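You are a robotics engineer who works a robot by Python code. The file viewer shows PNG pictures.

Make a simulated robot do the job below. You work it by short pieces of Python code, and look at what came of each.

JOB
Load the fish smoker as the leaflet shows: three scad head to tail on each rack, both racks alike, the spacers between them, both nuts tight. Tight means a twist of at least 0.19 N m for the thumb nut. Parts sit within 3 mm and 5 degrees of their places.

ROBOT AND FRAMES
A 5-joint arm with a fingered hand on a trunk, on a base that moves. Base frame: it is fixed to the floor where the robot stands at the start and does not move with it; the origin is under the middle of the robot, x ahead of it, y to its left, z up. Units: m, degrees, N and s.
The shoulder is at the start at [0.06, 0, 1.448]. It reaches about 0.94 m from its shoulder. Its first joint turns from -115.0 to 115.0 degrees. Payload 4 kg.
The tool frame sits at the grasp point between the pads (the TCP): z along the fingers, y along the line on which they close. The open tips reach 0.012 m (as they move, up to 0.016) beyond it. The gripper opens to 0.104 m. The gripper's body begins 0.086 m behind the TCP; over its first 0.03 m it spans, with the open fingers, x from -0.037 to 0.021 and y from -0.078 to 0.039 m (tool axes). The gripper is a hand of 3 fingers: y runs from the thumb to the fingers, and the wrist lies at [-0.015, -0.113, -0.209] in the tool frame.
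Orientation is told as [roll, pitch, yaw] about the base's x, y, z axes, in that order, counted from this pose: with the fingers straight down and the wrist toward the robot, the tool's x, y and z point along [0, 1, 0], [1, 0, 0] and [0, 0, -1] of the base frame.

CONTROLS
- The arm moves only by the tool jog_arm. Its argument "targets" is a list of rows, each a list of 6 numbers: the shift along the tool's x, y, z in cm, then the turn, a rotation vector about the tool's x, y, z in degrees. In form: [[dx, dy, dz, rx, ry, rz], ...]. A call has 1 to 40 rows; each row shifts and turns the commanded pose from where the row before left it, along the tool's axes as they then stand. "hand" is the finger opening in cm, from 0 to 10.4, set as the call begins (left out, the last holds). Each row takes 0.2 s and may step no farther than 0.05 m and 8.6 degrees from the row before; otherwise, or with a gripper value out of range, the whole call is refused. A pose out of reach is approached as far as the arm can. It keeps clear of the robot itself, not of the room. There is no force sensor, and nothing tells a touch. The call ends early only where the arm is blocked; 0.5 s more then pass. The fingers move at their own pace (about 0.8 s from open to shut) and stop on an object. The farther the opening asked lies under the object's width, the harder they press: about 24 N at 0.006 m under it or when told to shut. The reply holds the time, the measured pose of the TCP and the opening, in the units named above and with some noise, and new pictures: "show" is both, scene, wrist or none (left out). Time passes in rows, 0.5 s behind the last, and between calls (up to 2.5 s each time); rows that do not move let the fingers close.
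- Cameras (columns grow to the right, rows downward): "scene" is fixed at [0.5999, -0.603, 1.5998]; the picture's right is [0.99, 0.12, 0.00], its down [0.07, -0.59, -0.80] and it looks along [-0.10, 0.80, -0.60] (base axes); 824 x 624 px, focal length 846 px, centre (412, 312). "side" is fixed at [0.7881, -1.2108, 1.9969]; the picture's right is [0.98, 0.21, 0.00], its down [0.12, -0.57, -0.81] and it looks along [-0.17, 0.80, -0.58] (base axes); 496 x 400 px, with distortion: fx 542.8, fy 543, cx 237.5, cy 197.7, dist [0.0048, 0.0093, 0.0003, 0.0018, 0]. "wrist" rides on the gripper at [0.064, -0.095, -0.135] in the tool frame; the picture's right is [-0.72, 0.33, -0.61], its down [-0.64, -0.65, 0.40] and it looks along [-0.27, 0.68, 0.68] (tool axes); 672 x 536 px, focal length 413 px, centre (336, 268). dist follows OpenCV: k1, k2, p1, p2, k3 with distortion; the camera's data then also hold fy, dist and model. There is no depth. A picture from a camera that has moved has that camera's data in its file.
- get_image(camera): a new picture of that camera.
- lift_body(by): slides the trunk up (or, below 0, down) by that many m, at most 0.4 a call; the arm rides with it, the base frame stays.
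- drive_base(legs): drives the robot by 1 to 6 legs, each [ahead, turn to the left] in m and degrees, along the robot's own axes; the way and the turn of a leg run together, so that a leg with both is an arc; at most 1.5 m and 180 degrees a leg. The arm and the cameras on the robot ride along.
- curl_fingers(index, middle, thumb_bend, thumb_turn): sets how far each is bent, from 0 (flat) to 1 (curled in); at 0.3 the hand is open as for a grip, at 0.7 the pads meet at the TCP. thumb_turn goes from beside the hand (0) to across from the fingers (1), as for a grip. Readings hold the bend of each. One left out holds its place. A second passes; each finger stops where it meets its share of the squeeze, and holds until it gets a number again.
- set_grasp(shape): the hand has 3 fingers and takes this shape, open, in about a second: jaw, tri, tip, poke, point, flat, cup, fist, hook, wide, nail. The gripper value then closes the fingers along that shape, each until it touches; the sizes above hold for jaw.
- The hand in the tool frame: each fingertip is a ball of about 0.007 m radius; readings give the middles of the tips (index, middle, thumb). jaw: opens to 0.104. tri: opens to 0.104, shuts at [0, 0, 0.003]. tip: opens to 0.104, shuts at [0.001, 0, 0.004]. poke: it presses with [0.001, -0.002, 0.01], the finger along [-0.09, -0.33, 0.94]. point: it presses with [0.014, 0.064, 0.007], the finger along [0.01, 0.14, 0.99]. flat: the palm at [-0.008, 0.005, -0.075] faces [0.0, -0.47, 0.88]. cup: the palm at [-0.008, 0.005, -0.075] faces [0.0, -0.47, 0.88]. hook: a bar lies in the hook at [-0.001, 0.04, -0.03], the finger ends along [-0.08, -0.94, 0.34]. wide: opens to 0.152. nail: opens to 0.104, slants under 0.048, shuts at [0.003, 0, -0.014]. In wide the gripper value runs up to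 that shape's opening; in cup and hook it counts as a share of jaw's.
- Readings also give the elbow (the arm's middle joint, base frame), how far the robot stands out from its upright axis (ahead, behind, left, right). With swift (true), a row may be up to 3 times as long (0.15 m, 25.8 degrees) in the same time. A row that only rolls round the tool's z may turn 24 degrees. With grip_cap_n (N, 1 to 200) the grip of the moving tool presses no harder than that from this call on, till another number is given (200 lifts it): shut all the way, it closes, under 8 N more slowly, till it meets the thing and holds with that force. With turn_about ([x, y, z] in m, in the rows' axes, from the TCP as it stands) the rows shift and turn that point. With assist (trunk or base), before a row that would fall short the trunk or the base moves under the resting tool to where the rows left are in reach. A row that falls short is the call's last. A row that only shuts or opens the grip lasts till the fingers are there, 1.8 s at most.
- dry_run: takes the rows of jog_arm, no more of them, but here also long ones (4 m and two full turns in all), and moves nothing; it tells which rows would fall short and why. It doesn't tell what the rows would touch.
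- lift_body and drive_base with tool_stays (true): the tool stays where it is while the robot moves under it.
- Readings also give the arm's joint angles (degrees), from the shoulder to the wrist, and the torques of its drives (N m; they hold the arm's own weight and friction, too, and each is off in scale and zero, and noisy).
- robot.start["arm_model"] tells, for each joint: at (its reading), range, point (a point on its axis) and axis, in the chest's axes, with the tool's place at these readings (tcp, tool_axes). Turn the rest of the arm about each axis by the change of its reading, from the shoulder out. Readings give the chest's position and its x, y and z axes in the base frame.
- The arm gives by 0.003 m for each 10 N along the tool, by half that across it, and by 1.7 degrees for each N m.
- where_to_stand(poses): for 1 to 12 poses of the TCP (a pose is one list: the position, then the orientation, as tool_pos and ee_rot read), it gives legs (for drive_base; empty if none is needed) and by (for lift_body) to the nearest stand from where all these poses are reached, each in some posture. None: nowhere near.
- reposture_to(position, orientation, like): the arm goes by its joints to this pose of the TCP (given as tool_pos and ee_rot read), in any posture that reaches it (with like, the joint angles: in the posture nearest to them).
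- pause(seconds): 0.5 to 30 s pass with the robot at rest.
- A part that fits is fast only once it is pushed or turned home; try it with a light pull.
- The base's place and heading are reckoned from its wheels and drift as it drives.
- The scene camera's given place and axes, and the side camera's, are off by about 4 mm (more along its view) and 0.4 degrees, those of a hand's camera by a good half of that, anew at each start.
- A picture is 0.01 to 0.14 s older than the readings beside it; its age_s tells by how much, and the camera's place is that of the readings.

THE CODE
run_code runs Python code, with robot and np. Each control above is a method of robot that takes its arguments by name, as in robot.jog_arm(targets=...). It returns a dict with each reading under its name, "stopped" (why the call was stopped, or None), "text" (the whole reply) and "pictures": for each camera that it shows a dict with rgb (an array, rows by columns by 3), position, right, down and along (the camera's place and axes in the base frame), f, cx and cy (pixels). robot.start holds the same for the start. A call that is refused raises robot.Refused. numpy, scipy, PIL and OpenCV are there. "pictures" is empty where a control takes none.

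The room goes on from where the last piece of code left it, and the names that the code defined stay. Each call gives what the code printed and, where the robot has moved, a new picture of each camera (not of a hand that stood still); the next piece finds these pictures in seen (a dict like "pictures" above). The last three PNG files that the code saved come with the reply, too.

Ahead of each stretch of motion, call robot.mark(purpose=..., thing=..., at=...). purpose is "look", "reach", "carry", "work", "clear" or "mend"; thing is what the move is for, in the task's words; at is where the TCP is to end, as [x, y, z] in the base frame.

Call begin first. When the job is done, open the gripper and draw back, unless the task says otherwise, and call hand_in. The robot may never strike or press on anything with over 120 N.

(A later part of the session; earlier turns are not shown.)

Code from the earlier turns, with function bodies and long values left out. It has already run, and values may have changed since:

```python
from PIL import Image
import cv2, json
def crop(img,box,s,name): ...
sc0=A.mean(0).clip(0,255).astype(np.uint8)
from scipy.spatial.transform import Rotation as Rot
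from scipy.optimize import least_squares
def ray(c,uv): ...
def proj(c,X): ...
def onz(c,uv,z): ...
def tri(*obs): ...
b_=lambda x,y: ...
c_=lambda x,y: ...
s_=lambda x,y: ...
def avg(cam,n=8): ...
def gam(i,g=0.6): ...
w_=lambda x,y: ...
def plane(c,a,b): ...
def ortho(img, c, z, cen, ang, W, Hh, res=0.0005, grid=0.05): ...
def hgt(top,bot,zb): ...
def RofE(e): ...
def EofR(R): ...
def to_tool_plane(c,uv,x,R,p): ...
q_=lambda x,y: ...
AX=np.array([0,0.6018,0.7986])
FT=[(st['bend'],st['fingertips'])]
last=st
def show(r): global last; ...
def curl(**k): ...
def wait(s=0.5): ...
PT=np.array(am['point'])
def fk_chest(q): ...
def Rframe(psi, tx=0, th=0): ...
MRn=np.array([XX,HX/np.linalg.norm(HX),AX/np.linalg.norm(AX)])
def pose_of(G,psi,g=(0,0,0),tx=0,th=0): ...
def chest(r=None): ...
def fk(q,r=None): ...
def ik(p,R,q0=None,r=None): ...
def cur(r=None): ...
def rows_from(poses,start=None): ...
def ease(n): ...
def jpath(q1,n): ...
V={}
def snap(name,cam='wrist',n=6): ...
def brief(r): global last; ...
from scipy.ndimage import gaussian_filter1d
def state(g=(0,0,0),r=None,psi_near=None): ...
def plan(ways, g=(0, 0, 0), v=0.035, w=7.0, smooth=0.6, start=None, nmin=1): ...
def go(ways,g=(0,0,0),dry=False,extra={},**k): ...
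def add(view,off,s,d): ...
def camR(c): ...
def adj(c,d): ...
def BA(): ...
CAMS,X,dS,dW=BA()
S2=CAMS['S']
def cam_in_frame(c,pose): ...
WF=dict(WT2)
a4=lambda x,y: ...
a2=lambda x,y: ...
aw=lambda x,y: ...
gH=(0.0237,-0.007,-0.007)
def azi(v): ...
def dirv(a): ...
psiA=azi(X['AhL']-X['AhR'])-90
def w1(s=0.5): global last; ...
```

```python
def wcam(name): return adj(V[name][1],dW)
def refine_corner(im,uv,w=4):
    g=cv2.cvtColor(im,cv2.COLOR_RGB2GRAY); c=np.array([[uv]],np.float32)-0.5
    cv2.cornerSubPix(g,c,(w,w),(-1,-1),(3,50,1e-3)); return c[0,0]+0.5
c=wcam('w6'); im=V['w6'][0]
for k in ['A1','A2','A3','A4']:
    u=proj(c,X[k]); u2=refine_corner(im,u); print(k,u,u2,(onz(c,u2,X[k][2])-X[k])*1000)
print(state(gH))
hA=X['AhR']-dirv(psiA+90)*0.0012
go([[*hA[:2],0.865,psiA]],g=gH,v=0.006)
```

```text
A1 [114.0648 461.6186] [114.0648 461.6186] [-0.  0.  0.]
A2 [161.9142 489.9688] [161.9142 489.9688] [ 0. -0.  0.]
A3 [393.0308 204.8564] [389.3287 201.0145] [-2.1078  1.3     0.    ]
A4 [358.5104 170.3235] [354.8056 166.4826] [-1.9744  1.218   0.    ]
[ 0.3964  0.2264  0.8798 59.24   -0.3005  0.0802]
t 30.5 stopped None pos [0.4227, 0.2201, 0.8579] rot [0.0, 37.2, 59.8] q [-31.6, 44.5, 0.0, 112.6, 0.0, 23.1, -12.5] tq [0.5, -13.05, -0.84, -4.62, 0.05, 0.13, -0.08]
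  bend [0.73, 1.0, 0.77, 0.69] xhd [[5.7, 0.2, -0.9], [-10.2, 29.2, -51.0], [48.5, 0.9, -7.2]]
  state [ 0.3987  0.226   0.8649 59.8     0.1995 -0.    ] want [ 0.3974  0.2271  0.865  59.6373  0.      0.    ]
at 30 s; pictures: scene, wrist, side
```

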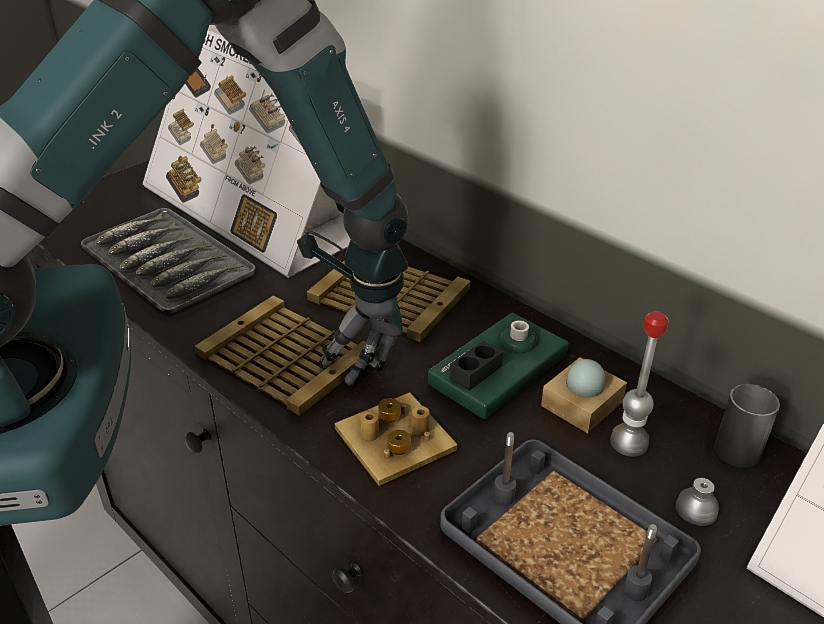

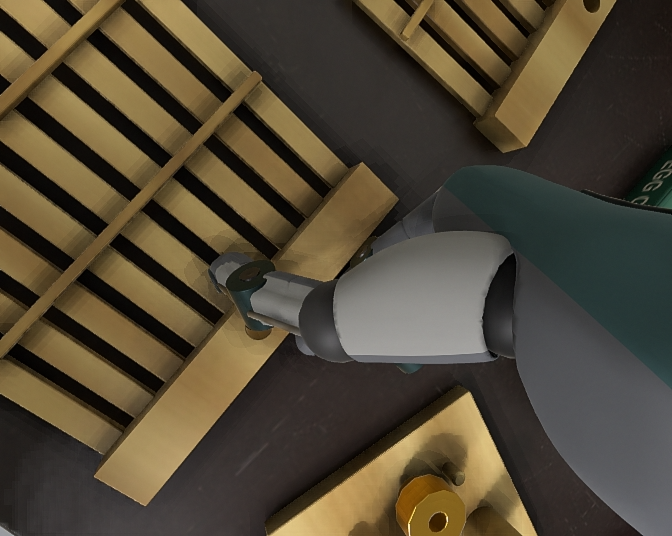

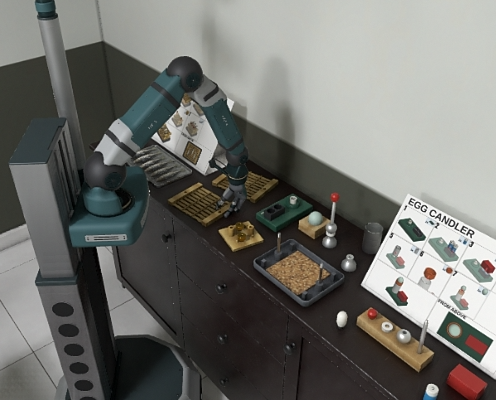

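```python
snap('w7'); im=V['w7'][0]
for u in [(94,476),(147,505),(398,202),(362,163)]:
    u2=refine_corner(im,u,5); print(u2,onz(WF,u2,-0.007)*1000)
def cmd_est():
    # commanded pose by dithering dry runs
    p,R=cur(); out=[]
    for k in range(10):
        d=np.ones(3)*(k-4.5)*0.0001
        t=np.array(robot.dry_run(targets=[list(100*R.T@d)+[0,0,0]])['fingertips at the last pose, as now bent (base frame)'])-d; out.append(t)
    return np.mean(out,0)-(p+np.array(last['fingertips'])@R.T)
print(cmd_est()*1000)
```

```text
[ 93.6444 476.4548] [ 37.8774 -83.6346  -7.    ]
[145.0878 506.6439] [ 16.4071 -83.8347  -7.    ]
[399.2488 199.4155] [15.8316 67.225  -7.    ]
[362.0102 161.6043] [37.8138 67.2676 -7.    ]
[[ 1.8433 -0.1099 -0.3791]
 [ 1.1188  0.661   0.0883]
 [ 1.7438  0.1898  1.2053]]
at 30 s; pictures: scene, wrist, side
```

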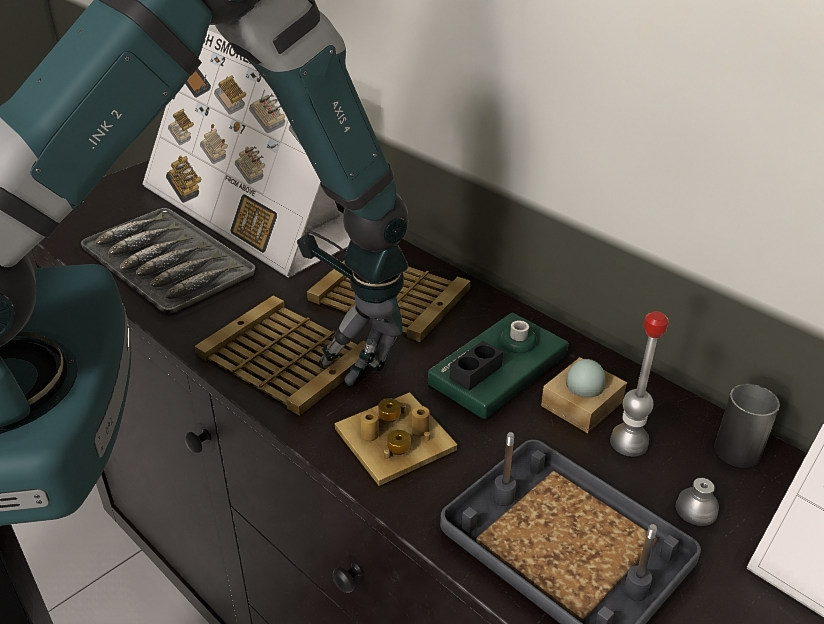

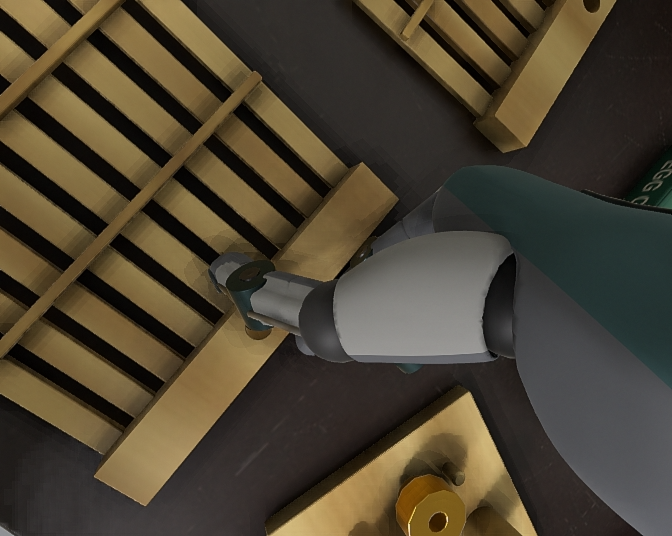

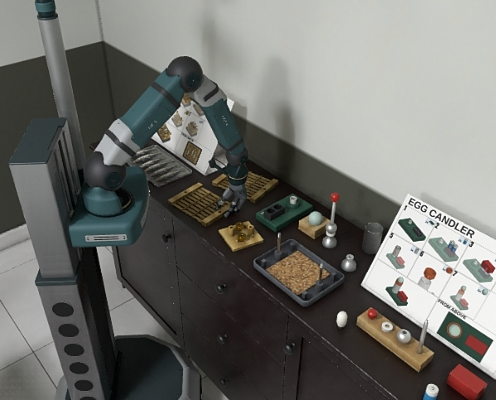

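```python
def curl(**k):
    global last
    r=robot.curl_fingers(**k); last=r; FT.append((r['bend'],r['fingertips'])); print('curl',k,'\n',r['time_s'],r['bend'],(1000*np.array(r['fingertips'])@MRn.T).round(1).tolist(),r['width'],r['stopped']); return r
curl(thumb_bend=0.77,thumb_turn=0.65)
curl(thumb_bend=0.77,thumb_turn=0.97)
for i in range(3): w1(0.5)
snap('w8'); im=V['w8'][0]
```

```text
curl {'thumb_bend': 0.77, 'thumb_turn': 0.65} 
 31.7 [0.73, 1.0, 0.73, 0.73] [[6.0, -0.1, 0.3], [-10.2, 29.2, -51.0], [44.4, 3.6, -6.8]] 0.0241 None
curl {'thumb_bend': 0.77, 'thumb_turn': 0.97} 
 33.0 [0.73, 1.0, 0.73, 0.82] [[4.9, -0.7, -0.5], [-10.2, 29.2, -51.0], [37.4, 1.6, -5.7]] 0.0168 None
33.5 [0.73, 1.0, 0.78, 0.84] [[4.4, 0.5, 1.1], [-10.2, 29.2, -51.0], [36.1, 5.0, -5.3]] 0.0166
34.0 [0.73, 1.0, 0.78, 0.84] [[4.4, 0.5, 1.1], [-10.2, 29.2, -51.0], [37.1, 5.5, -5.5]] 0.0167
34.5 [0.73, 1.0, 0.79, 0.84] [[4.4, 0.5, 1.1], [-10.2, 29.2, -51.0], [37.1, 5.5, -5.5]] 0.0167
at 34 s; pictures: scene, wrist, side
```

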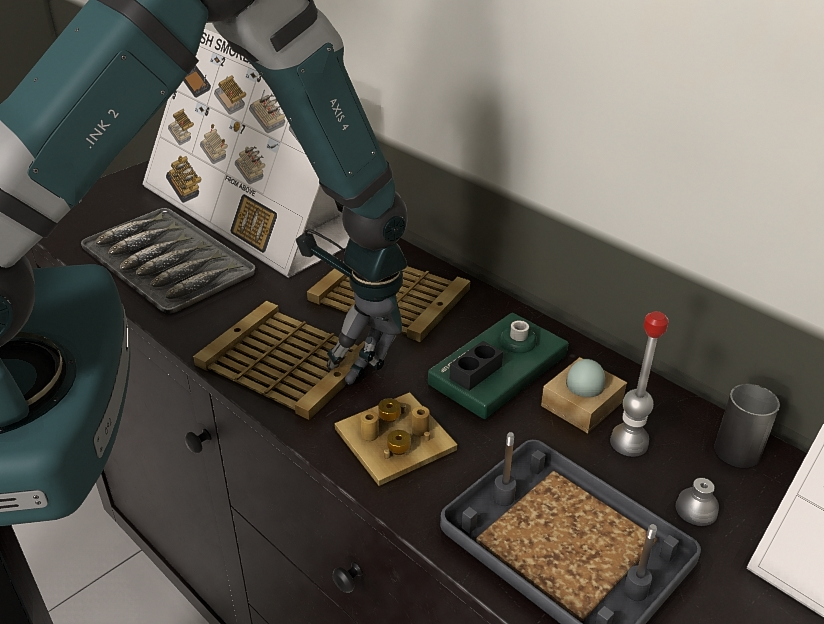

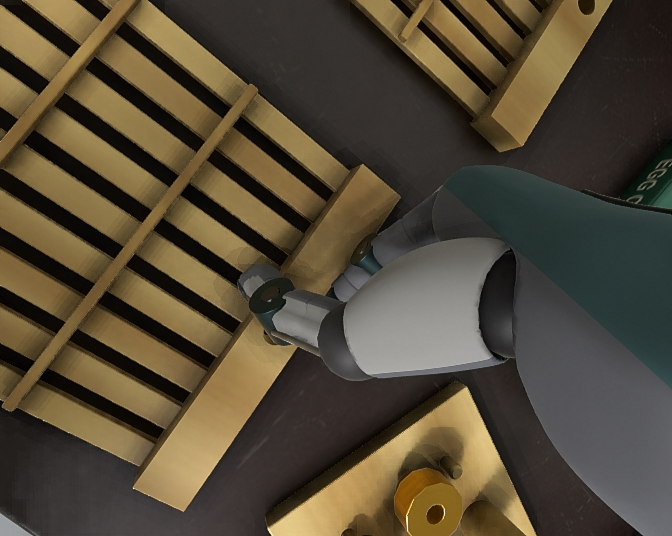

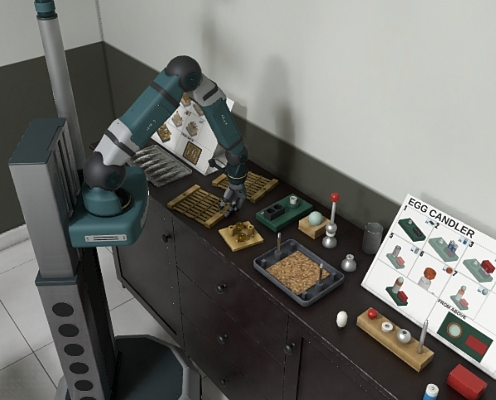

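```python
def cmd_pose():
    p,R=cur(); tips=np.array(last['fingertips']); key='fingertips at the last pose, as now bent (base frame)'
    out=[]
    for k in range(10):
        d=np.ones(3)*(k-4.5)*0.0001
        out.append(np.array(robot.dry_run(targets=[list(100*R.T@d)+[0,0,0]])[key])-d)
    T0=np.mean(out,0); cols=[]
    for i in range(3):
        e=np.zeros(6); e[i]=300
        cols.append((np.array(robot.dry_run(targets=[list(e)])[key])-T0).mean(0)/3)
    U,_,Vt=np.linalg.svd(np.array(cols).T); Rc=U@Vt
    return (T0-tips@Rc.T).mean(0),Rc
import time; t0=time.time(); CMD=cmd_pose(); print(time.time()-t0,CMD[0],EofR(CMD[1]),last['tool_pos'],last['ee_rot'])
for u in [(133,487),(183,511),(400,197),(360,165)]:
    u2=refine_corner(im,u,5); print(u2,onz(WF,u2,-0.007)*1000)
snap('s8','scene'); crop(gam(V['s8'][0]),(280,290,410,410),9,'a.png'); crop(gam(V['w8'][0]),(190,200,560,400),3.5,'b.png')
```

```text
Traceback (most recent call last):
  File "code31", line 14, in <module>
    import time; t0=time.time(); CMD=cmd_pose(); print(time.time()-t0,CMD[0],EofR(CMD[1]),last['tool_pos'],last['ee_rot'])
                                     ~~~~~~~~^^
  File "code31", line 11, in cmd_pose
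    cols.append((np.array(robot.dry_run(targets=[list(e)])[key])-T0).mean(0)/3)
                          ~~~~~~~~~~~~~^^^^^^^^^^^^^^^^^^^
Refused: 300.0 is not a number from -150 to 150
at 34 s; pictures: scene, wrist, side
```

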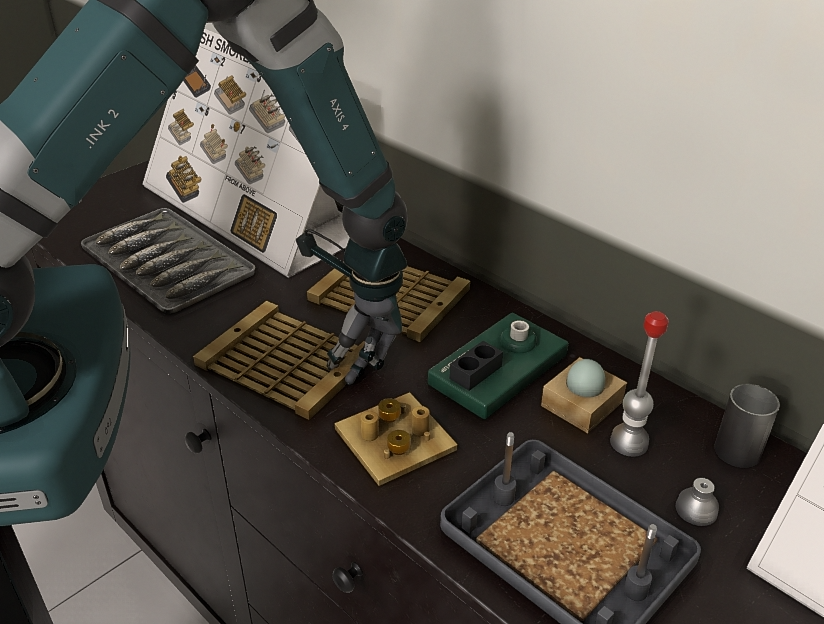

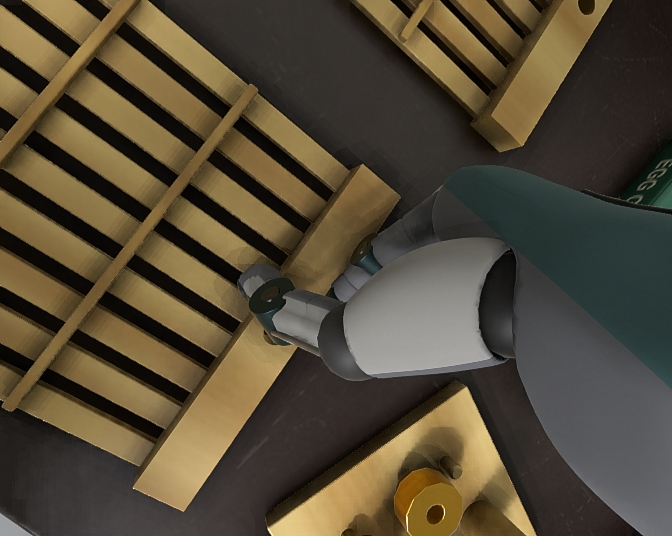

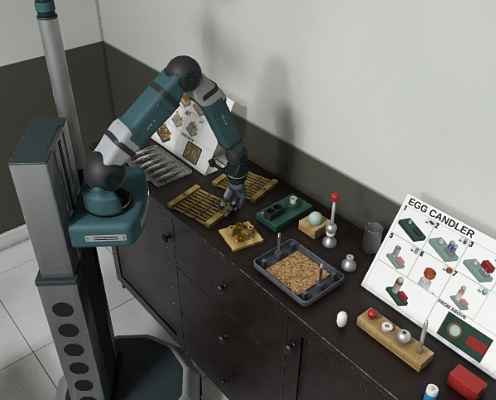

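```python
def cmd_pose():
    p,R=cur(); tips=np.array(last['fingertips']); key='fingertips at the last pose, as now bent (base frame)'
    out=[]
    for k in range(5):
        d=np.ones(3)*(k-2)*0.0002
        out.append(np.array(robot.dry_run(targets=[list(100*R.T@d)+[0,0,0]])[key])-d)
    T0=np.mean(out,0); cols=[]
    for i in range(3):
        e=np.zeros(6); e[i]=100
        cols.append((np.array(robot.dry_run(targets=[list(e)])[key])-T0).mean(0))
    U,_,Vt=np.linalg.svd(np.array(cols).T); Rc=U@Vt
    return (T0-tips@Rc.T).mean(0),Rc
import time; t0=time.time(); CMD=cmd_pose(); print(time.time()-t0,CMD[0],EofR(CMD[1]),last['tool_pos'],last['ee_rot'])
for u in [(133,487),(183,511),(400,197),(360,165)]:
    u2=refine_corner(im,u,5); print(u2,onz(WF,u2,-0.007)*1000)
snap('s8','scene'); crop(gam(V['s8'][0]),(280,290,410,410),9,'a.png'); crop(gam(V['w8'][0]),(190,200,560,400),3.5,'b.png')
```

```text
2.7740464210510254 [0.424  0.2208 0.8581] [-0.1546 37.1557 59.7537] [0.4238, 0.2199, 0.862] [0.0, 37.1, 60.0]
[132.6629 488.4112] [ 24.3419 -80.613   -7.    ]
[183.4755 512.1779] [  3.4832 -78.8725  -7.    ]
[401.2994 197.5292] [15.6638 68.4323 -7.    ]
[362.6362 163.4921] [37.1307 66.8986 -7.    ]
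at 34 s; pictures: scene, wrist, side, a.png, b.png
```

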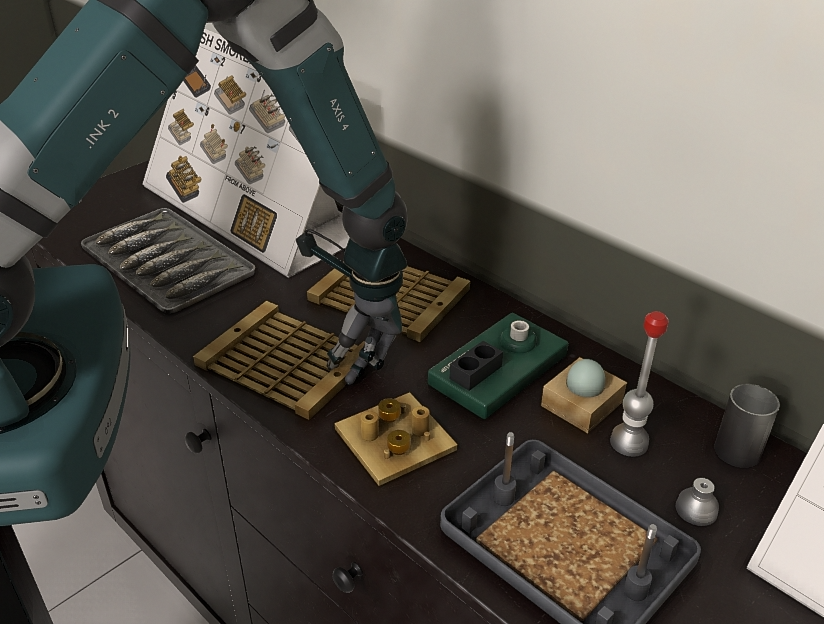

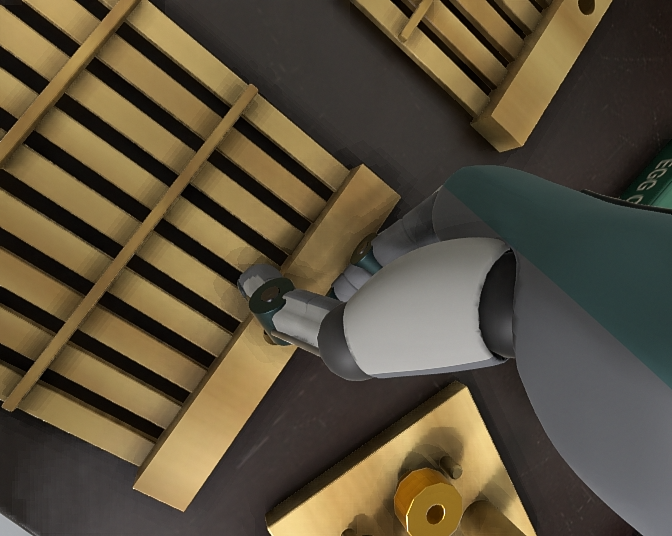

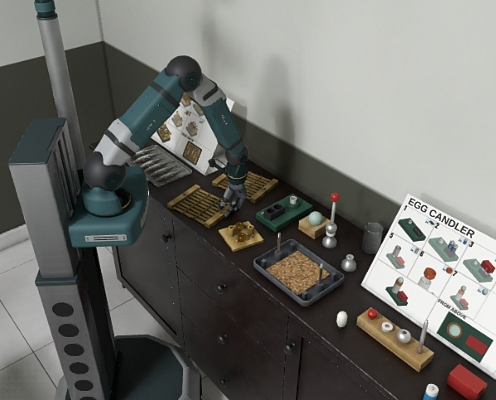

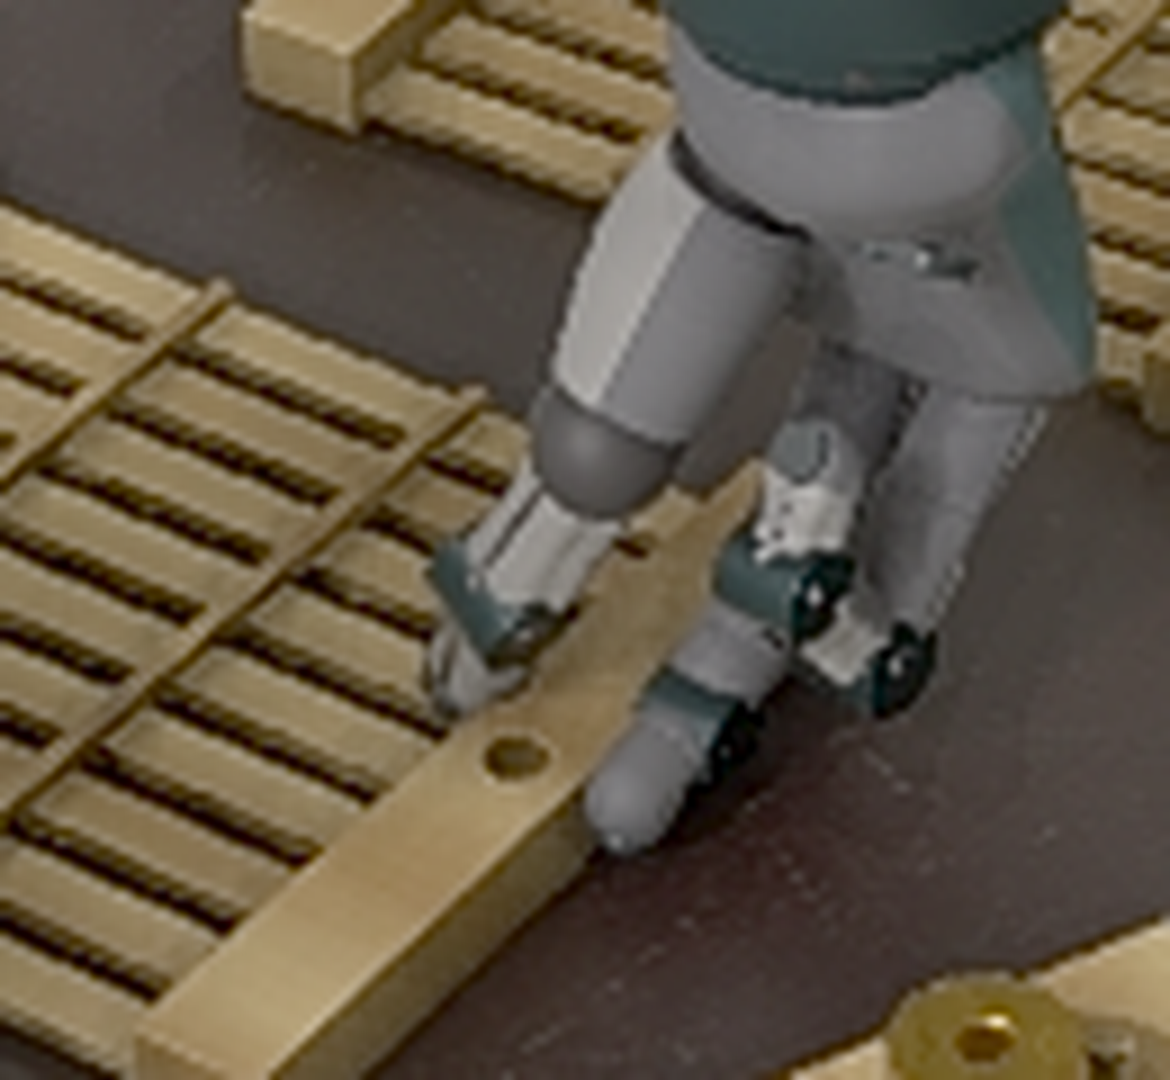

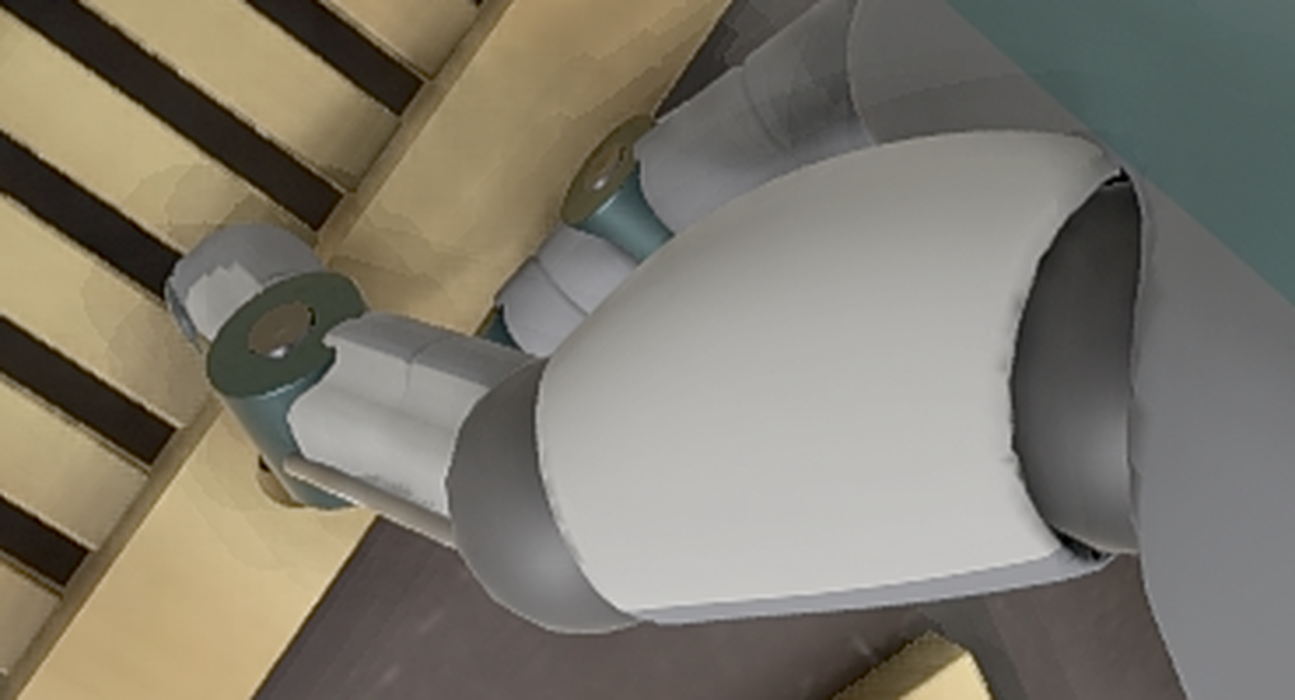

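```python
def state_of(pose,g=(0,0,0),psi_near=None):
    p,R=pose; F=R@MRn.T; G=p+F@np.array(g,float)
    psi0=np.degrees(np.arctan2(F[1,1],F[0,1]))
    if psi_near is not None: psi0+=360*round((psi_near-psi0)/360)
    s=least_squares(lambda x: Rot.from_matrix(Rframe(*x).T@F).as_rotvec(),[psi0,0,0]).x
    return np.r_[G,s]
def run(poses,**extra):
    global CMD
    rows=rows_from(poses,CMD); A=np.array(rows)
    assert np.linalg.norm(A[:,:3],axis=1).max()<=5 and np.linalg.norm(A[:,3:],axis=1).max()<=8.6,(np.linalg.norm(A[:,:3],axis=1).max(),np.linalg.norm(A[:,3:],axis=1).max())
    assert len(rows)<=40,len(rows)
    d=robot.dry_run(targets=rows)
    assert d['text'].startswith('every row'),d['text']
    r=robot.jog_arm(targets=rows,**extra); brief(r)
    if r['stopped']: print(r['text']); CMD=cmd_pose()
    else: CMD=poses[-1]
    return r
def go(ways,g=(0,0,0),extra={},psi0=None,hold=0,**k):
    s0=state_of(CMD,g,psi0 if psi0 is not None else ways[0][3])
    poses,S=plan(ways,g,start=s0,**k); r=run(poses+[poses[-1]]*hold,**extra)
    print('  state',state(g,psi_near=S[-1][3]).round(4),'want',S[-1].round(4)); return r
s=state_of(CMD,gH); print(s)
robot.mark(purpose='carry',thing='rack',at=[0.79,-0.06,0.98])
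go([[s[0],s[1],s[2]+0.019,59.7]],g=gH,v=0.006)
snap('w9');snap('s9','scene'); crop(gam(V['s9'][0]),(180,270,410,430),5.5,'a.png')
```

```text
[ 0.4     0.2267  0.865  59.8469  0.1552 -0.1232]
t 35.7 stopped None pos [0.4238, 0.2212, 0.8765] rot [0.0, 37.2, 59.8] q [-31.5, 41.7, 0.0, 113.5, 0.0, 24.9, -12.6] tq [0.25, -12.35, -0.77, -4.73, 0.09, 0.12, -0.06]
  bend [0.72, 1.0, 0.8, 0.84] xhd [[6.0, 3.0, 4.6], [-10.2, 29.2, -51.0], [33.3, 7.7, -3.8]]
  state [ 0.3998  0.2271  0.8835 59.8     0.1995 -0.    ] want [ 0.4     0.2267  0.884  59.7     0.      0.    ]
at 36 s; pictures: scene, wrist, side, a.png
```

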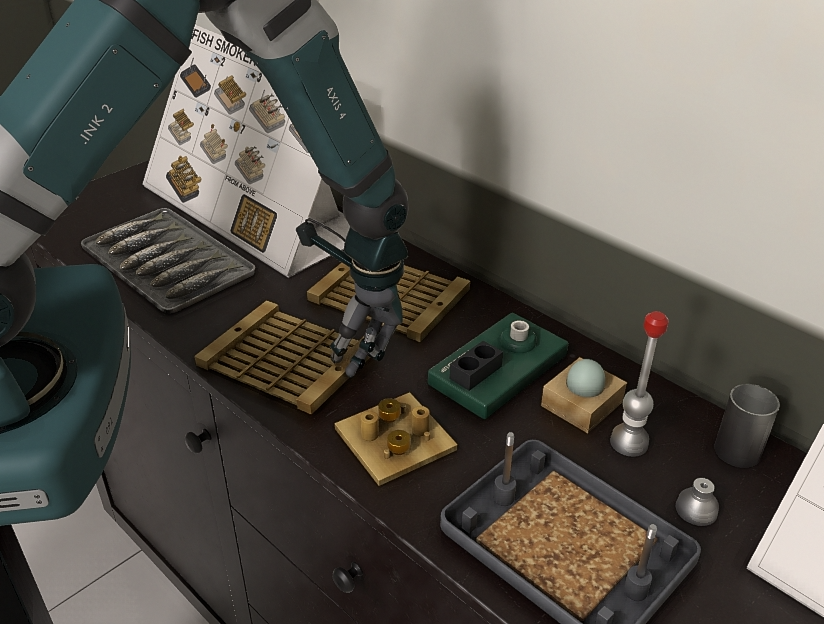

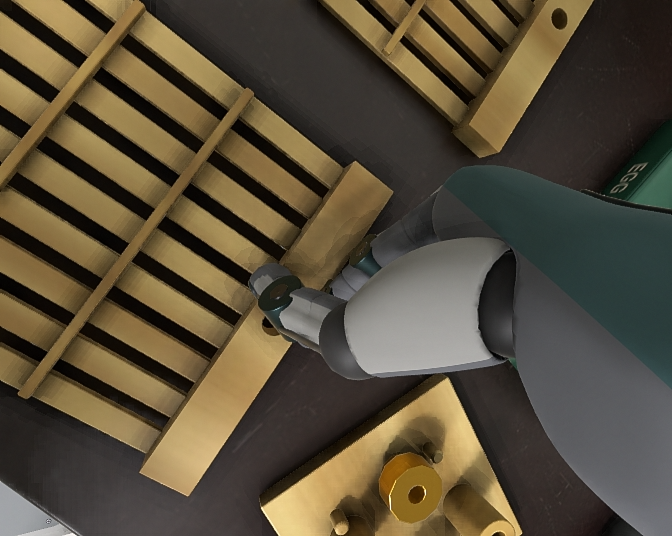

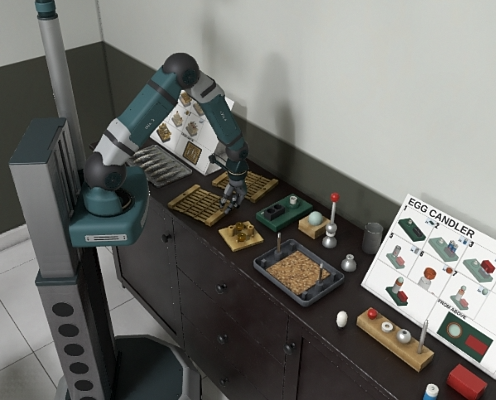

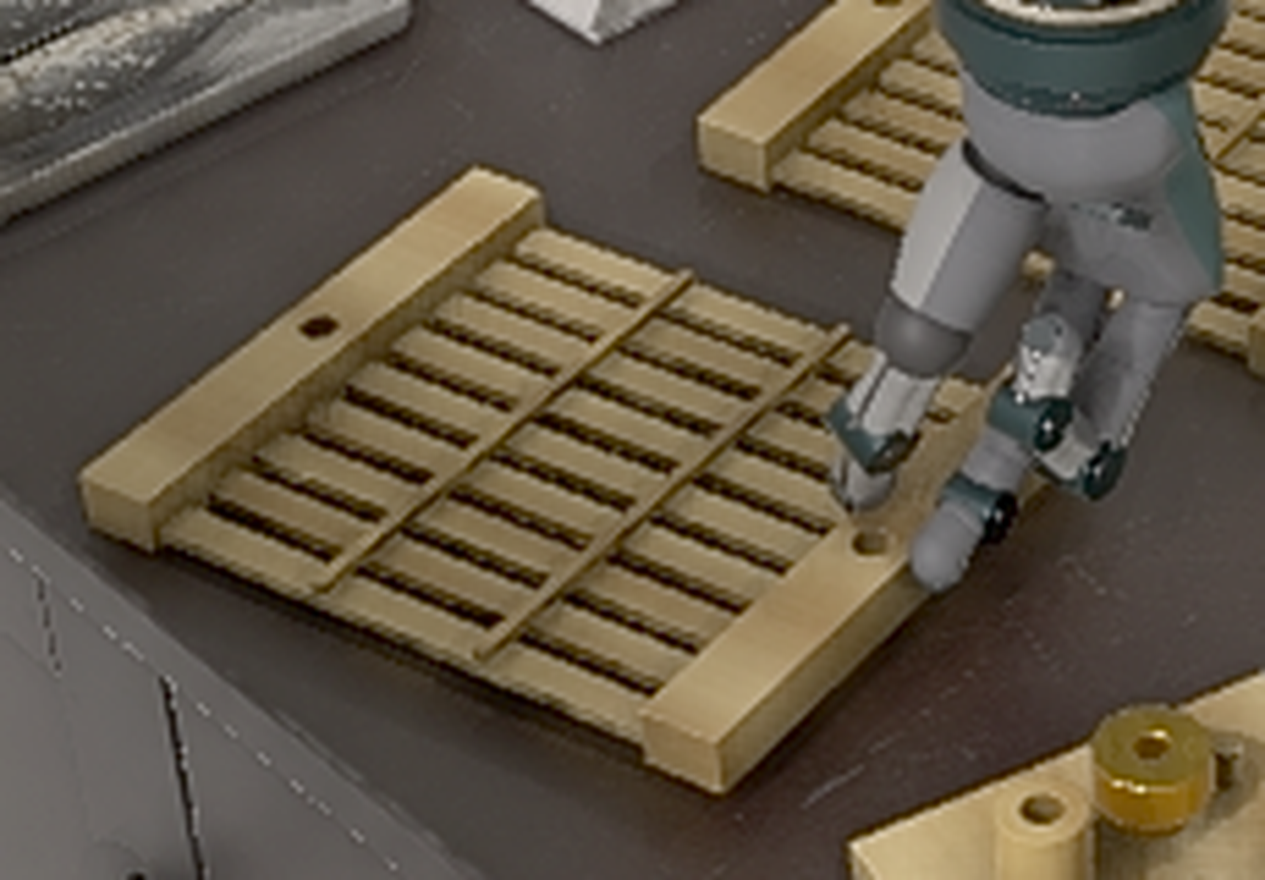

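```python
cA=(X['AhL']+X['AhR'])/2
o,f=ortho(V['w4'][0],CAMS['w4'],0.855,cA[:2],psiA-90,0.22,0.17,res=0.0002)
Image.fromarray(gam(o,.8)).save('a.png')
g=o.astype(float).mean(2)
def edges1d(pr,th=3):
    d=np.gradient(gaussian_filter1d(pr,1.5)); a=np.abs(d); return [(i,round(d[i],1)) for i in range(1,len(a)-1) if a[i]>th and a[i]>=a[i-1] and a[i]>a[i+1]]
print([(round(-(i+.5-425)*.2,1),s) for i,s in edges1d(g[:,730:800].mean(1))])
o2,f=ortho(V['w4'][0],CAMS['w4'],0.8647,cA[:2],psiA-90,0.22,0.17,res=0.0002); g=o2.astype(float).mean(2)
print([(round((i+.5-550)*.2,1),s) for i,s in edges1d(g[420:430].mean(0))]); print([(round(-(i+.5-425)*.2,1),s) for i,s in edges1d(g[:,983:993].mean(1))])
# slat height from the scene view
o3,f=ortho(sc0,S2,0.855,cA[:2],psiA-90,0.22,0.17,res=0.0002); g=o3.astype(float).mean(2)
print([(round(-(i+.5-425)*.2,1),s) for i,s in edges1d(g[:,730:800].mean(1),2)])
```

```text
[(73.5, np.float64(21.5)), (62.7, np.float64(-13.5)), (61.9, np.float64(-8.5)), (56.5, np.float64(18.9)), (45.9, np.float64(-9.1)), (44.9, np.float64(-11.0)), (39.5, np.float64(20.8)), (28.5, np.float64(-15.2)), (22.5, np.float64(23.1)), (11.5, np.float64(-18.7)), (5.7, np.float64(21.0)), (-5.3, np.float64(-20.3)), (-11.3, np.float64(20.1)), (-22.3, np.float64(-18.7)), (-28.1, np.float64(12.1)), (-39.3, np.float64(-19.9)), (-44.7, np.float64(11.7)), (-45.7, np.float64(11.3)), (-56.3, np.float64(-18.0)), (-61.5, np.float64(9.4)), (-62.7, np.float64(12.1)), (-73.3, np.float64(-23.0))]
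[(-32.9, np.float64(13.4)), (-23.5, np.float64(5.5)), (-19.9, np.float64(-11.2)), (-18.3, np.float64(4.6)), (-16.5, np.float64(3.9)), (22.3, np.float64(-4.7)), (25.3, np.float64(6.1)), (28.9, np.float64(-11.0)), (29.9, np.float64(4.3)), (32.7, np.float64(3.3)), (34.1, np.float64(3.3)), (71.7, np.float64(-3.4)), (76.7, np.float64(13.9)), (82.7, np.float64(-22.1)), (92.7, np.float64(22.3)), (98.7, np.float64(-25.4)), (106.5, np.float64(5.5))]
[(75.9, np.float64(22.8)), (5.9, np.float64(3.4)), (4.9, np.float64(-22.8)), (-4.9, np.float64(19.5)), (-75.1, np.float64(4.1)), (-75.9, np.float64(-24.1))]
[(72.7, np.float64(11.1)), (70.1, np.float64(-2.5)), (62.1, np.float64(-6.4)), (58.7, np.float64(-6.5)), (55.7, np.float64(10.1)), (53.1, np.float64(-2.2)), (45.1, np.float64(-5.5)), (41.9, np.float64(-5.5)), (38.9, np.float64(11.6)), (36.5, np.float64(-2.7)), (30.1, np.float64(2.0)), (27.9, np.float64(-6.4)), (24.9, np.float64(-5.9)), (21.9, np.float64(12.7)), (19.3, np.float64(-2.9)), (10.9, np.float64(-5.7)), (8.1, np.float64(-6.0)), (4.9, np.float64(11.9)), (2.5, np.float64(-2.4)), (-5.9, np.float64(-5.2)), (-9.1, np.float64(-6.2)), (-12.1, np.float64(12.4)), (-14.5, np.float64(-3.0)), (-22.9, np.float64(-5.4)), (-25.9, np.float64(-5.6)), (-29.1, np.float64(10.4)), (-31.5, np.float64(-2.1)), (-37.9, np.float64(2.3)), (-39.9, np.float64(-6.3)), (-42.9, np.float64(-7.1)), (-46.1, np.float64(13.3)), (-48.5, np.float64(-3.2)), (-56.9, np.float64(-5.2)), (-59.7, np.float64(-6.1)), (-63.1, np.float64(13.3)), (-65.3, np.float64(-2.6)), (-74.1, np.float64(-4.4)), (-76.7, np.float64(-9.1))]
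at 36 s; pictures: a.png
```

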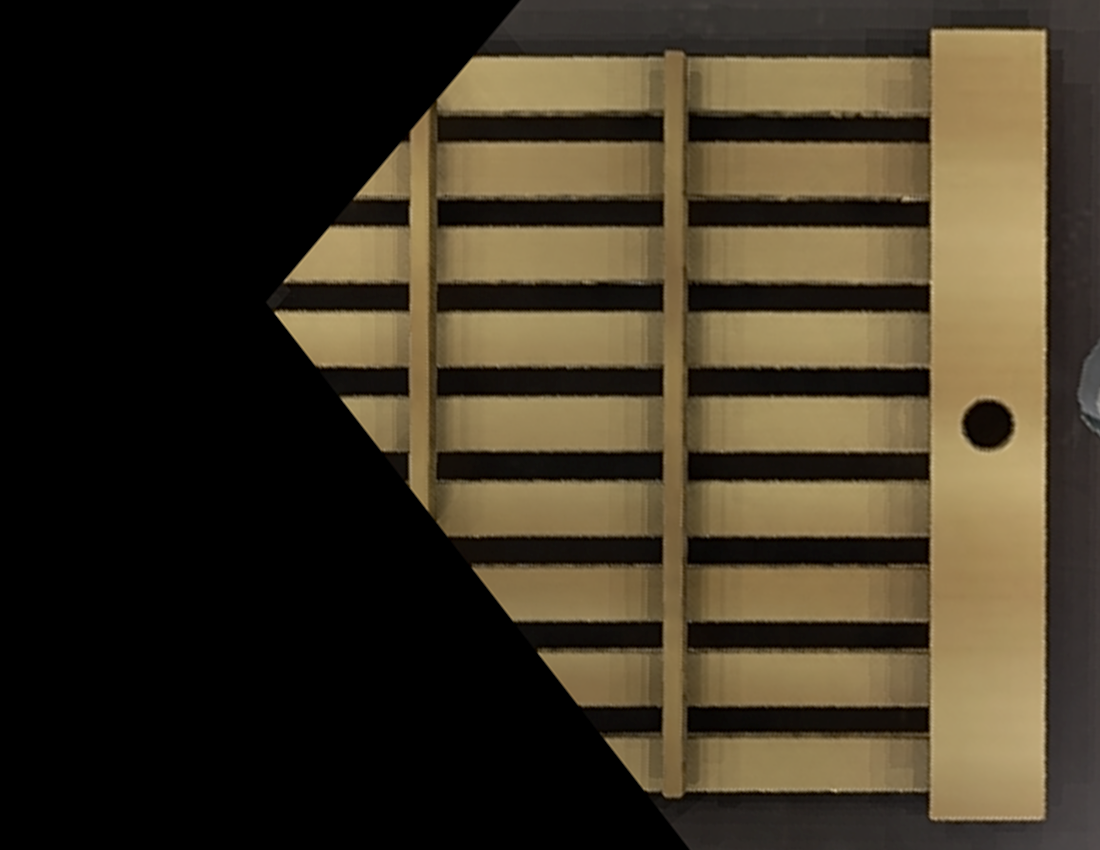

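```python
from scipy.ndimage import map_coordinates, gaussian_filter
def rack_edges():
    E=[]  # (point, tangent, outward normal, depth of side face)
    for sx in (-1,1):
        for y in np.arange(-72,73,4.): 
            E.append(((sx*98.5,y,0),(0,1,0),(sx,0,0),16)); E.append(((sx*76.5,y,0),(0,1,0),(-sx,0,0),0))
        for x in np.arange(79,97,2.5):
            for sy in (-1,1): E.append(((sx*x,sy*76,0),(1,0,0),(0,sy,0),16))
    for k in range(-4,5):
        for x in (-62,-54,-46,-38,-12,-4,4,12,38,46,54,62):
            for sy in (-1,1): E.append(((x,k*17+sy*5.5,-11),(1,0,0),(0,sy,0),0))
    return [(np.array(a)/1000,np.array(b,float),np.array(c,float),d/1000) for a,b,c,d in E]
RE=rack_edges()
def Rrack(x): return Rot.from_euler('ZYX',x[3:6],degrees=True).as_matrix()   # yaw, pitch(about Y), roll(about X)
def woodness(im):
    f=im.astype(float); return np.clip((f[...,0]+f[...,1])/2-f[...,2],0,None)
def fit_rack(views,x0,fixed=None,wins=(4,2.5,1.5,1.5),draw=None,slats=True,sel=None):
    x=np.array(x0,float); x[:3]*=1000; x00=x.copy()
    G=[gaussian_filter((0.5*im.astype(float).mean(2)+woodness(im)),0.6) for im,c in views]; Wd=[woodness(im) for im,c in views]
    for win in wins:
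        D=[]
        for (im,c),g,wd in zip(views,G,Wd):
            R=Rrack(x); t=x[:3]/1000; pts=[]
            for p,tn,n,dep in RE:
                if not slats and p[2]<-0.001: continue
                if sel is not None and not sel(p): continue
                Pw=t+R@p; vis=(np.array(c['position'])-Pw)@(R@n)>0
                if vis:
                    if dep==0: continue
                    p=p-[0,0,dep]; Pw=t+R@p
                u=proj(c,Pw); 
                if not(6<u[0]<im.shape[1]-6 and 6<u[1]<im.shape[0]-6): continue
                tt=proj(c,Pw+R@tn*.001)-u; nn_=np.array([tt[1],-tt[0]]); nn_/=np.linalg.norm(nn_)
                inn=proj(c,Pw+(np.array([0,0,.001]) if vis else -R@n*.001))-u
                if nn_@inn>0: nn_=-nn_
                s=np.arange(-win,win+.01,.25); q=u[None]+s[:,None]*nn_-0.5
                pr=map_coordinates(g,[q[:,1],q[:,0]],order=3,prefilter=False); d=-np.gradient(pr)*4; i=np.argmax(d)
                if i in(0,len(s)-1) or d[i]<6: continue
                qi=u+(s[i]-1.8)*nn_-0.5
                if map_coordinates(wd,[[qi[1]],[qi[0]]],order=1)[0]<14: continue
                den=d[i-1]-2*d[i]+d[i+1]; o=0.5*(d[i-1]-d[i+1])/den if den<0 else 0
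                pts.append((p,u+(s[i]+o*.25)*nn_,nn_))
            D.append((c,np.array([a[0] for a in pts]),np.array([a[1] for a in pts]),np.array([a[2] for a in pts])))
        def f(y):
            R=Rrack(y); r=[((proj(c,y[:3]/1000+Pp@R.T)-U)*N).sum(1)/0.3 for c,Pp,U,N in D if len(Pp)]
            pri=(y-x00)/np.array([20,20,20,10,10,10.])
            if fixed is not None: pri=np.where(fixed,(y-x00)*100,pri)
            return np.r_[np.concatenate(r),pri]
        s=least_squares(f,x,loss='cauchy'); x=s.x
    res=s.fun[:-6]*.3; print('rack fit n',[len(d[1]) for d in D],'med',np.median(np.abs(res)).round(2))
    x=x.copy(); x[:3]/=1000; return x
def rack_pt(x,p): return x[:3]+Rrack(x)@(np.array(p)/1000)
def draw_rack(im,c,x,box,s,name,extra=[]):
    I=np.array(Image.fromarray(gam(im,.75)).crop(box).resize((int((box[2]-box[0])*s),int((box[3]-box[1])*s)),Image.LANCZOS))
    def pl(Pw,col,closed=True):
        u=(proj(c,np.array(Pw))-box[:2])*s; cv2.polylines(I,[np.round((u-.5)*16).astype(np.int32)],closed,col,1,cv2.LINE_AA,4)
    if x is not None:
      for sx in(-1,1):
        pl([rack_pt(x,(sx*a,b,0)) for a,b in[(76.5,-76),(98.5,-76),(98.5,76),(76.5,76)]],(255,0,0))
        pl([rack_pt(x,(sx*87.5+5*np.cos(t),5*np.sin(t),0)) for t in np.linspace(0,6.283,24)],(255,0,0))
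    for e in extra: pl(e,(0,255,255))
    Image.fromarray(I).save(name)
xA0=fit_rack([(sc0,S2)],[*cA,psiA-90,0,0]); print(xA0,cA,psiA-90)
print(fit_rack([(V['w4'][0],CAMS['w4'])],[*cA,psiA-90,0,0]))
cB=(X['BhL']+X['BhR'])/2; xB0=fit_rack([(sc0,S2)],[*cB,azi(X['BhR']-X['BhL']),0,0]); print(xB0,cB)
def pnp_rack(c,obs,x0):
    f=lambda x: np.concatenate([proj(c,rack_pt(x,p))-uv for p,uv in obs]); s=least_squares(f,x0,x_scale=[.001]*3+[1]*3); print('pnp',np.abs(s.fun).max().round(2)); return s.x
k=lambda x,y:np.array([180+x/5.5,270+y/5.5])
x9=pnp_rack(S2,[((-87.5,0,0),k(318,327)),((87.5,0,0),k(870,543)),((-98.5,-76,0),k(80,477)),((-76.5,76,0),k(542,190)),((-98.5,76,0),k(472,165)),((98.5,-76,0),k(722,742)),((76.5,-76,0),k(642,713))],xA0)
x9=fit_rack([(V['s9'][0],S2)],x9); print(x9,rack_pt(x9,(87.5,0,0)),rack_pt(x9,(-87.5,0,0)))
x9w=fit_rack([(V['w9'][0],wcam('w9'))],x9,wins=(8,4,2,1.5)); print(x9w,rack_pt(x9w,(87.5,0,0)),rack_pt(x9w,(-87.5,0,0)))
draw_rack(V['s9'][0],S2,x9,(180,270,410,430),5.5,'a.png')
```

```text
rack fit n [239] med 0.07
[  0.321    0.2721   0.8649 -30.5383  -0.0834   0.059 ] [0.321  0.2719 0.8647] -30.362669034901728
rack fit n [165] med 0.08
[  0.3213   0.272    0.8658 -30.4476   0.6247  -0.1748]
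rack fit n [231] med 0.06
[  0.4421   0.4353   0.8635 -23.6322   0.002    0.0673] [0.4419 0.4326 0.8647]
pnp 0.73
rack fit n [209] med 0.07
[  0.326    0.2628   0.8695 -24.8223  -2.3875   0.0154] [0.4054 0.2261 0.8732] [0.2467 0.2995 0.8659]
rack fit n [120] med 0.13
[  0.3241   0.2643   0.8703 -24.5951  -1.6081  -0.2195] [0.4036 0.2279 0.8727] [0.2445 0.3007 0.8678]
at 36 s; pictures: a.png
```

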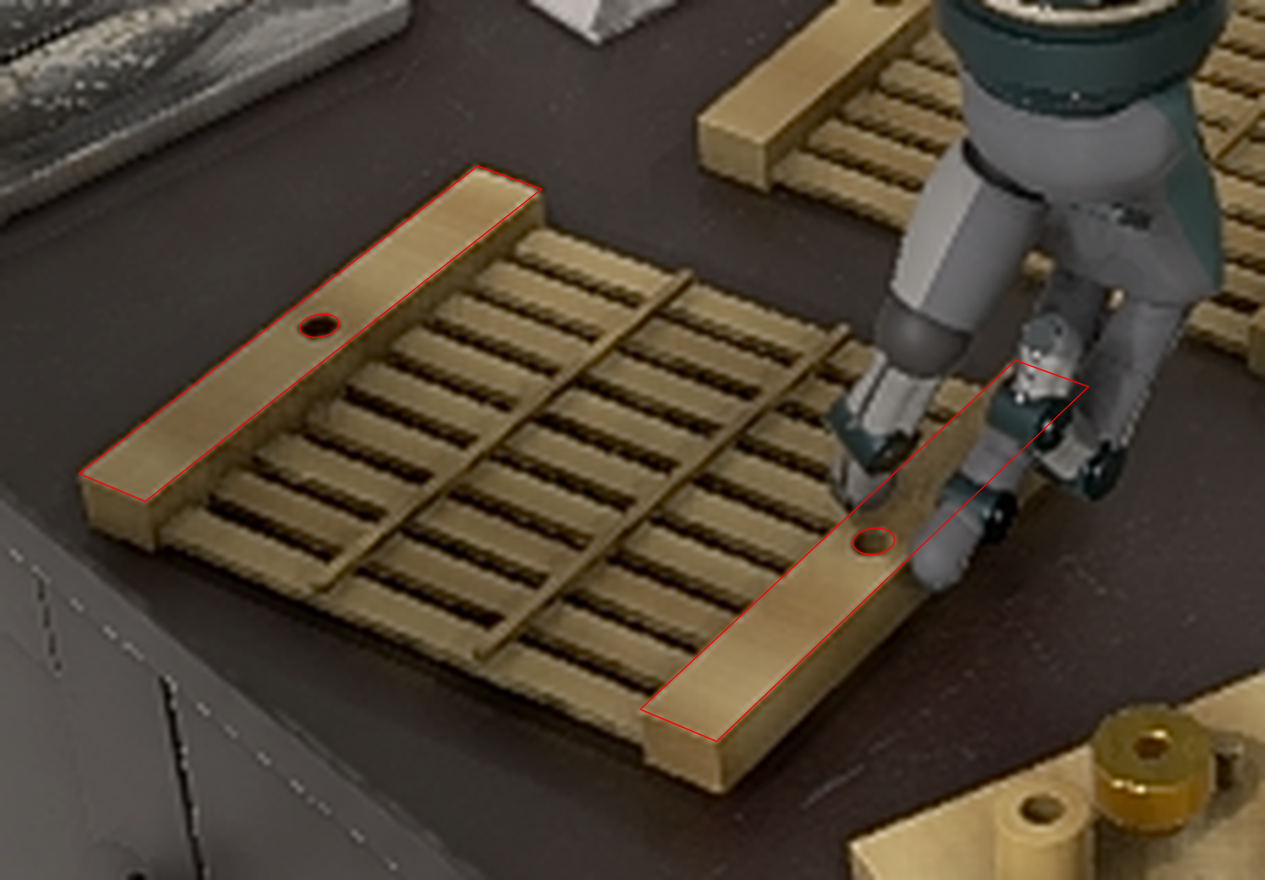

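```python
def Rgrip(yaw,alpha,tau):
    # tool y along azimuth yaw, z down; then tau about x (fingers lower than thumb), alpha about the level y line
    y=dirv(yaw); x=dirv(yaw+90); z=np.array([0,0,-1.]); R=np.array([x,y,z]).T
    return R@Rot.from_euler('y',alpha,degrees=True).as_matrix()@Rot.from_euler('x',tau,degrees=True).as_matrix()
def plane_err(p,R):
    c,C=chest(); sh=c+C@PT[1]; w=p+R@np.array([-0.0151,-0.1135,-0.2092]); a=R@AX; d=w-sh; n=np.array([-d[1],d[0],0]); n/=np.linalg.norm(n)
    return np.degrees(np.arcsin(a@n))
from scipy.optimize import brentq
yawS=azi(X['pR']-X['pL']); print(yawS)
print(Rgrip(0,0,37)@AX)
for tau in (8,10,12):
    al=brentq(lambda a: plane_err(np.r_[X['pR'][:2],0.93],Rgrip(yawS,a,tau)),0,60)
    cen=np.array([0.325,0.243,0.86])
    th=brentq(lambda t: plane_err(cen+0.0875*dirv(t),Rgrip(t,al,tau)),-20,60)
    print(tau,al,th,ik(np.r_[X['pR'][:2],0.93],Rgrip(yawS,al,tau)),ik(cen+0.0875*dirv(th),Rgrip(th,al,tau)))
```

```text
-37.51087352734074
[ 0.  0. -1.]
8 23.80897675280117 12.349104604480749 (array([ 17.1516,  43.6395,   0.    , 104.4602,   0.    ,  -4.952 ,  42.3205]), np.float64(0.00057384257613197), np.float64(0.00115329662201654)) (array([-32.7081,  42.8023,   0.    , 137.9662,   0.    , -37.6286,  42.3161]), np.float64(0.004833799405248725), np.float64(0.006748524245445992))
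10 21.802492218980728 12.362469500609103 (array([ 17.1271,  43.879 ,   0.    , 102.3803,   0.    ,  -0.44  ,  41.398 ]), np.float64(0.00023406393187077075), np.float64(0.0005029184567928961)) (array([-32.746 ,  41.7853,   0.    , 136.7412,   0.    , -32.7151,  41.3939]), np.float64(0.004231676744365625), np.float64(0.006320251074111654))
12 19.88825408417769 12.37474219122035 (array([ 17.1046,  44.2657,   0.    , 100.1984,   0.    ,   3.9932,  40.5773]), np.float64(5.489165829921458e-05), np.float64(0.00012683038683562322)) (array([-32.7808,  40.9852,   0.    , 135.4007,   0.    , -27.9365,  40.5735]), np.float64(0.0036690338892398262), np.float64(0.005896449719205234))
at 36 s; pictures: none, as the robot has not moved
```

```python
def to_hand(Xw,pose=None):
    p,R=pose or cur(); return MRn@R.T@(np.asarray(Xw)-p)
gC=to_hand(x9[:3]); print(gC); s=state_of(CMD,gC); print(s)
robot.mark(purpose='work',thing='rack',at=list(pose_of([0.325,0.243,s[2]-.007],98.5,gC)[0]))
go([[0.326,0.257,s[2]-.007,63],[0.325,0.243,s[2]-.007,98.5]],g=gC,v=0.006,w=4.5)
snap('s10','scene')
x10=fit_rack([(V['s10'][0],S2)],[0.325,0.243,0.866,12,-0.5,0],wins=(8,6,4,2.5,1.5,1.5)); print(x10)
draw_rack(V['s10'][0],S2,x10,(180,270,410,430),5.5,'a.png')
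```

```text
[ 0.1054 -0.0132  0.007 ]
[ 0.3263  0.2625  0.87   59.7     0.      0.    ]
t 38.4 stopped None pos [0.4262, 0.2718, 0.8721] rot [-0.1, 36.9, 98.7] q [-38.5, 45.9, 0.0, 105.2, 0.0, 28.8, -44.4] tq [0.8, -11.98, -0.74, -5.99, 0.09, -0.65, -0.09]
  bend [0.73, 1.0, 0.88, 0.96] xhd [[4.4, -0.2, -0.1], [-10.2, 29.2, -51.0], [21.1, 15.3, 1.0]]
  state [ 0.3241  0.2427  0.8649 98.7601 -0.1005 -0.08  ] want [ 0.325  0.243  0.863 98.5    0.     0.   ]
rack fit n [34] med 0.45
[ 0.3338  0.2325  0.8816 12.3493 -1.7699 -9.3274]
at 38 s; pictures: scene, wrist, side, a.png
```

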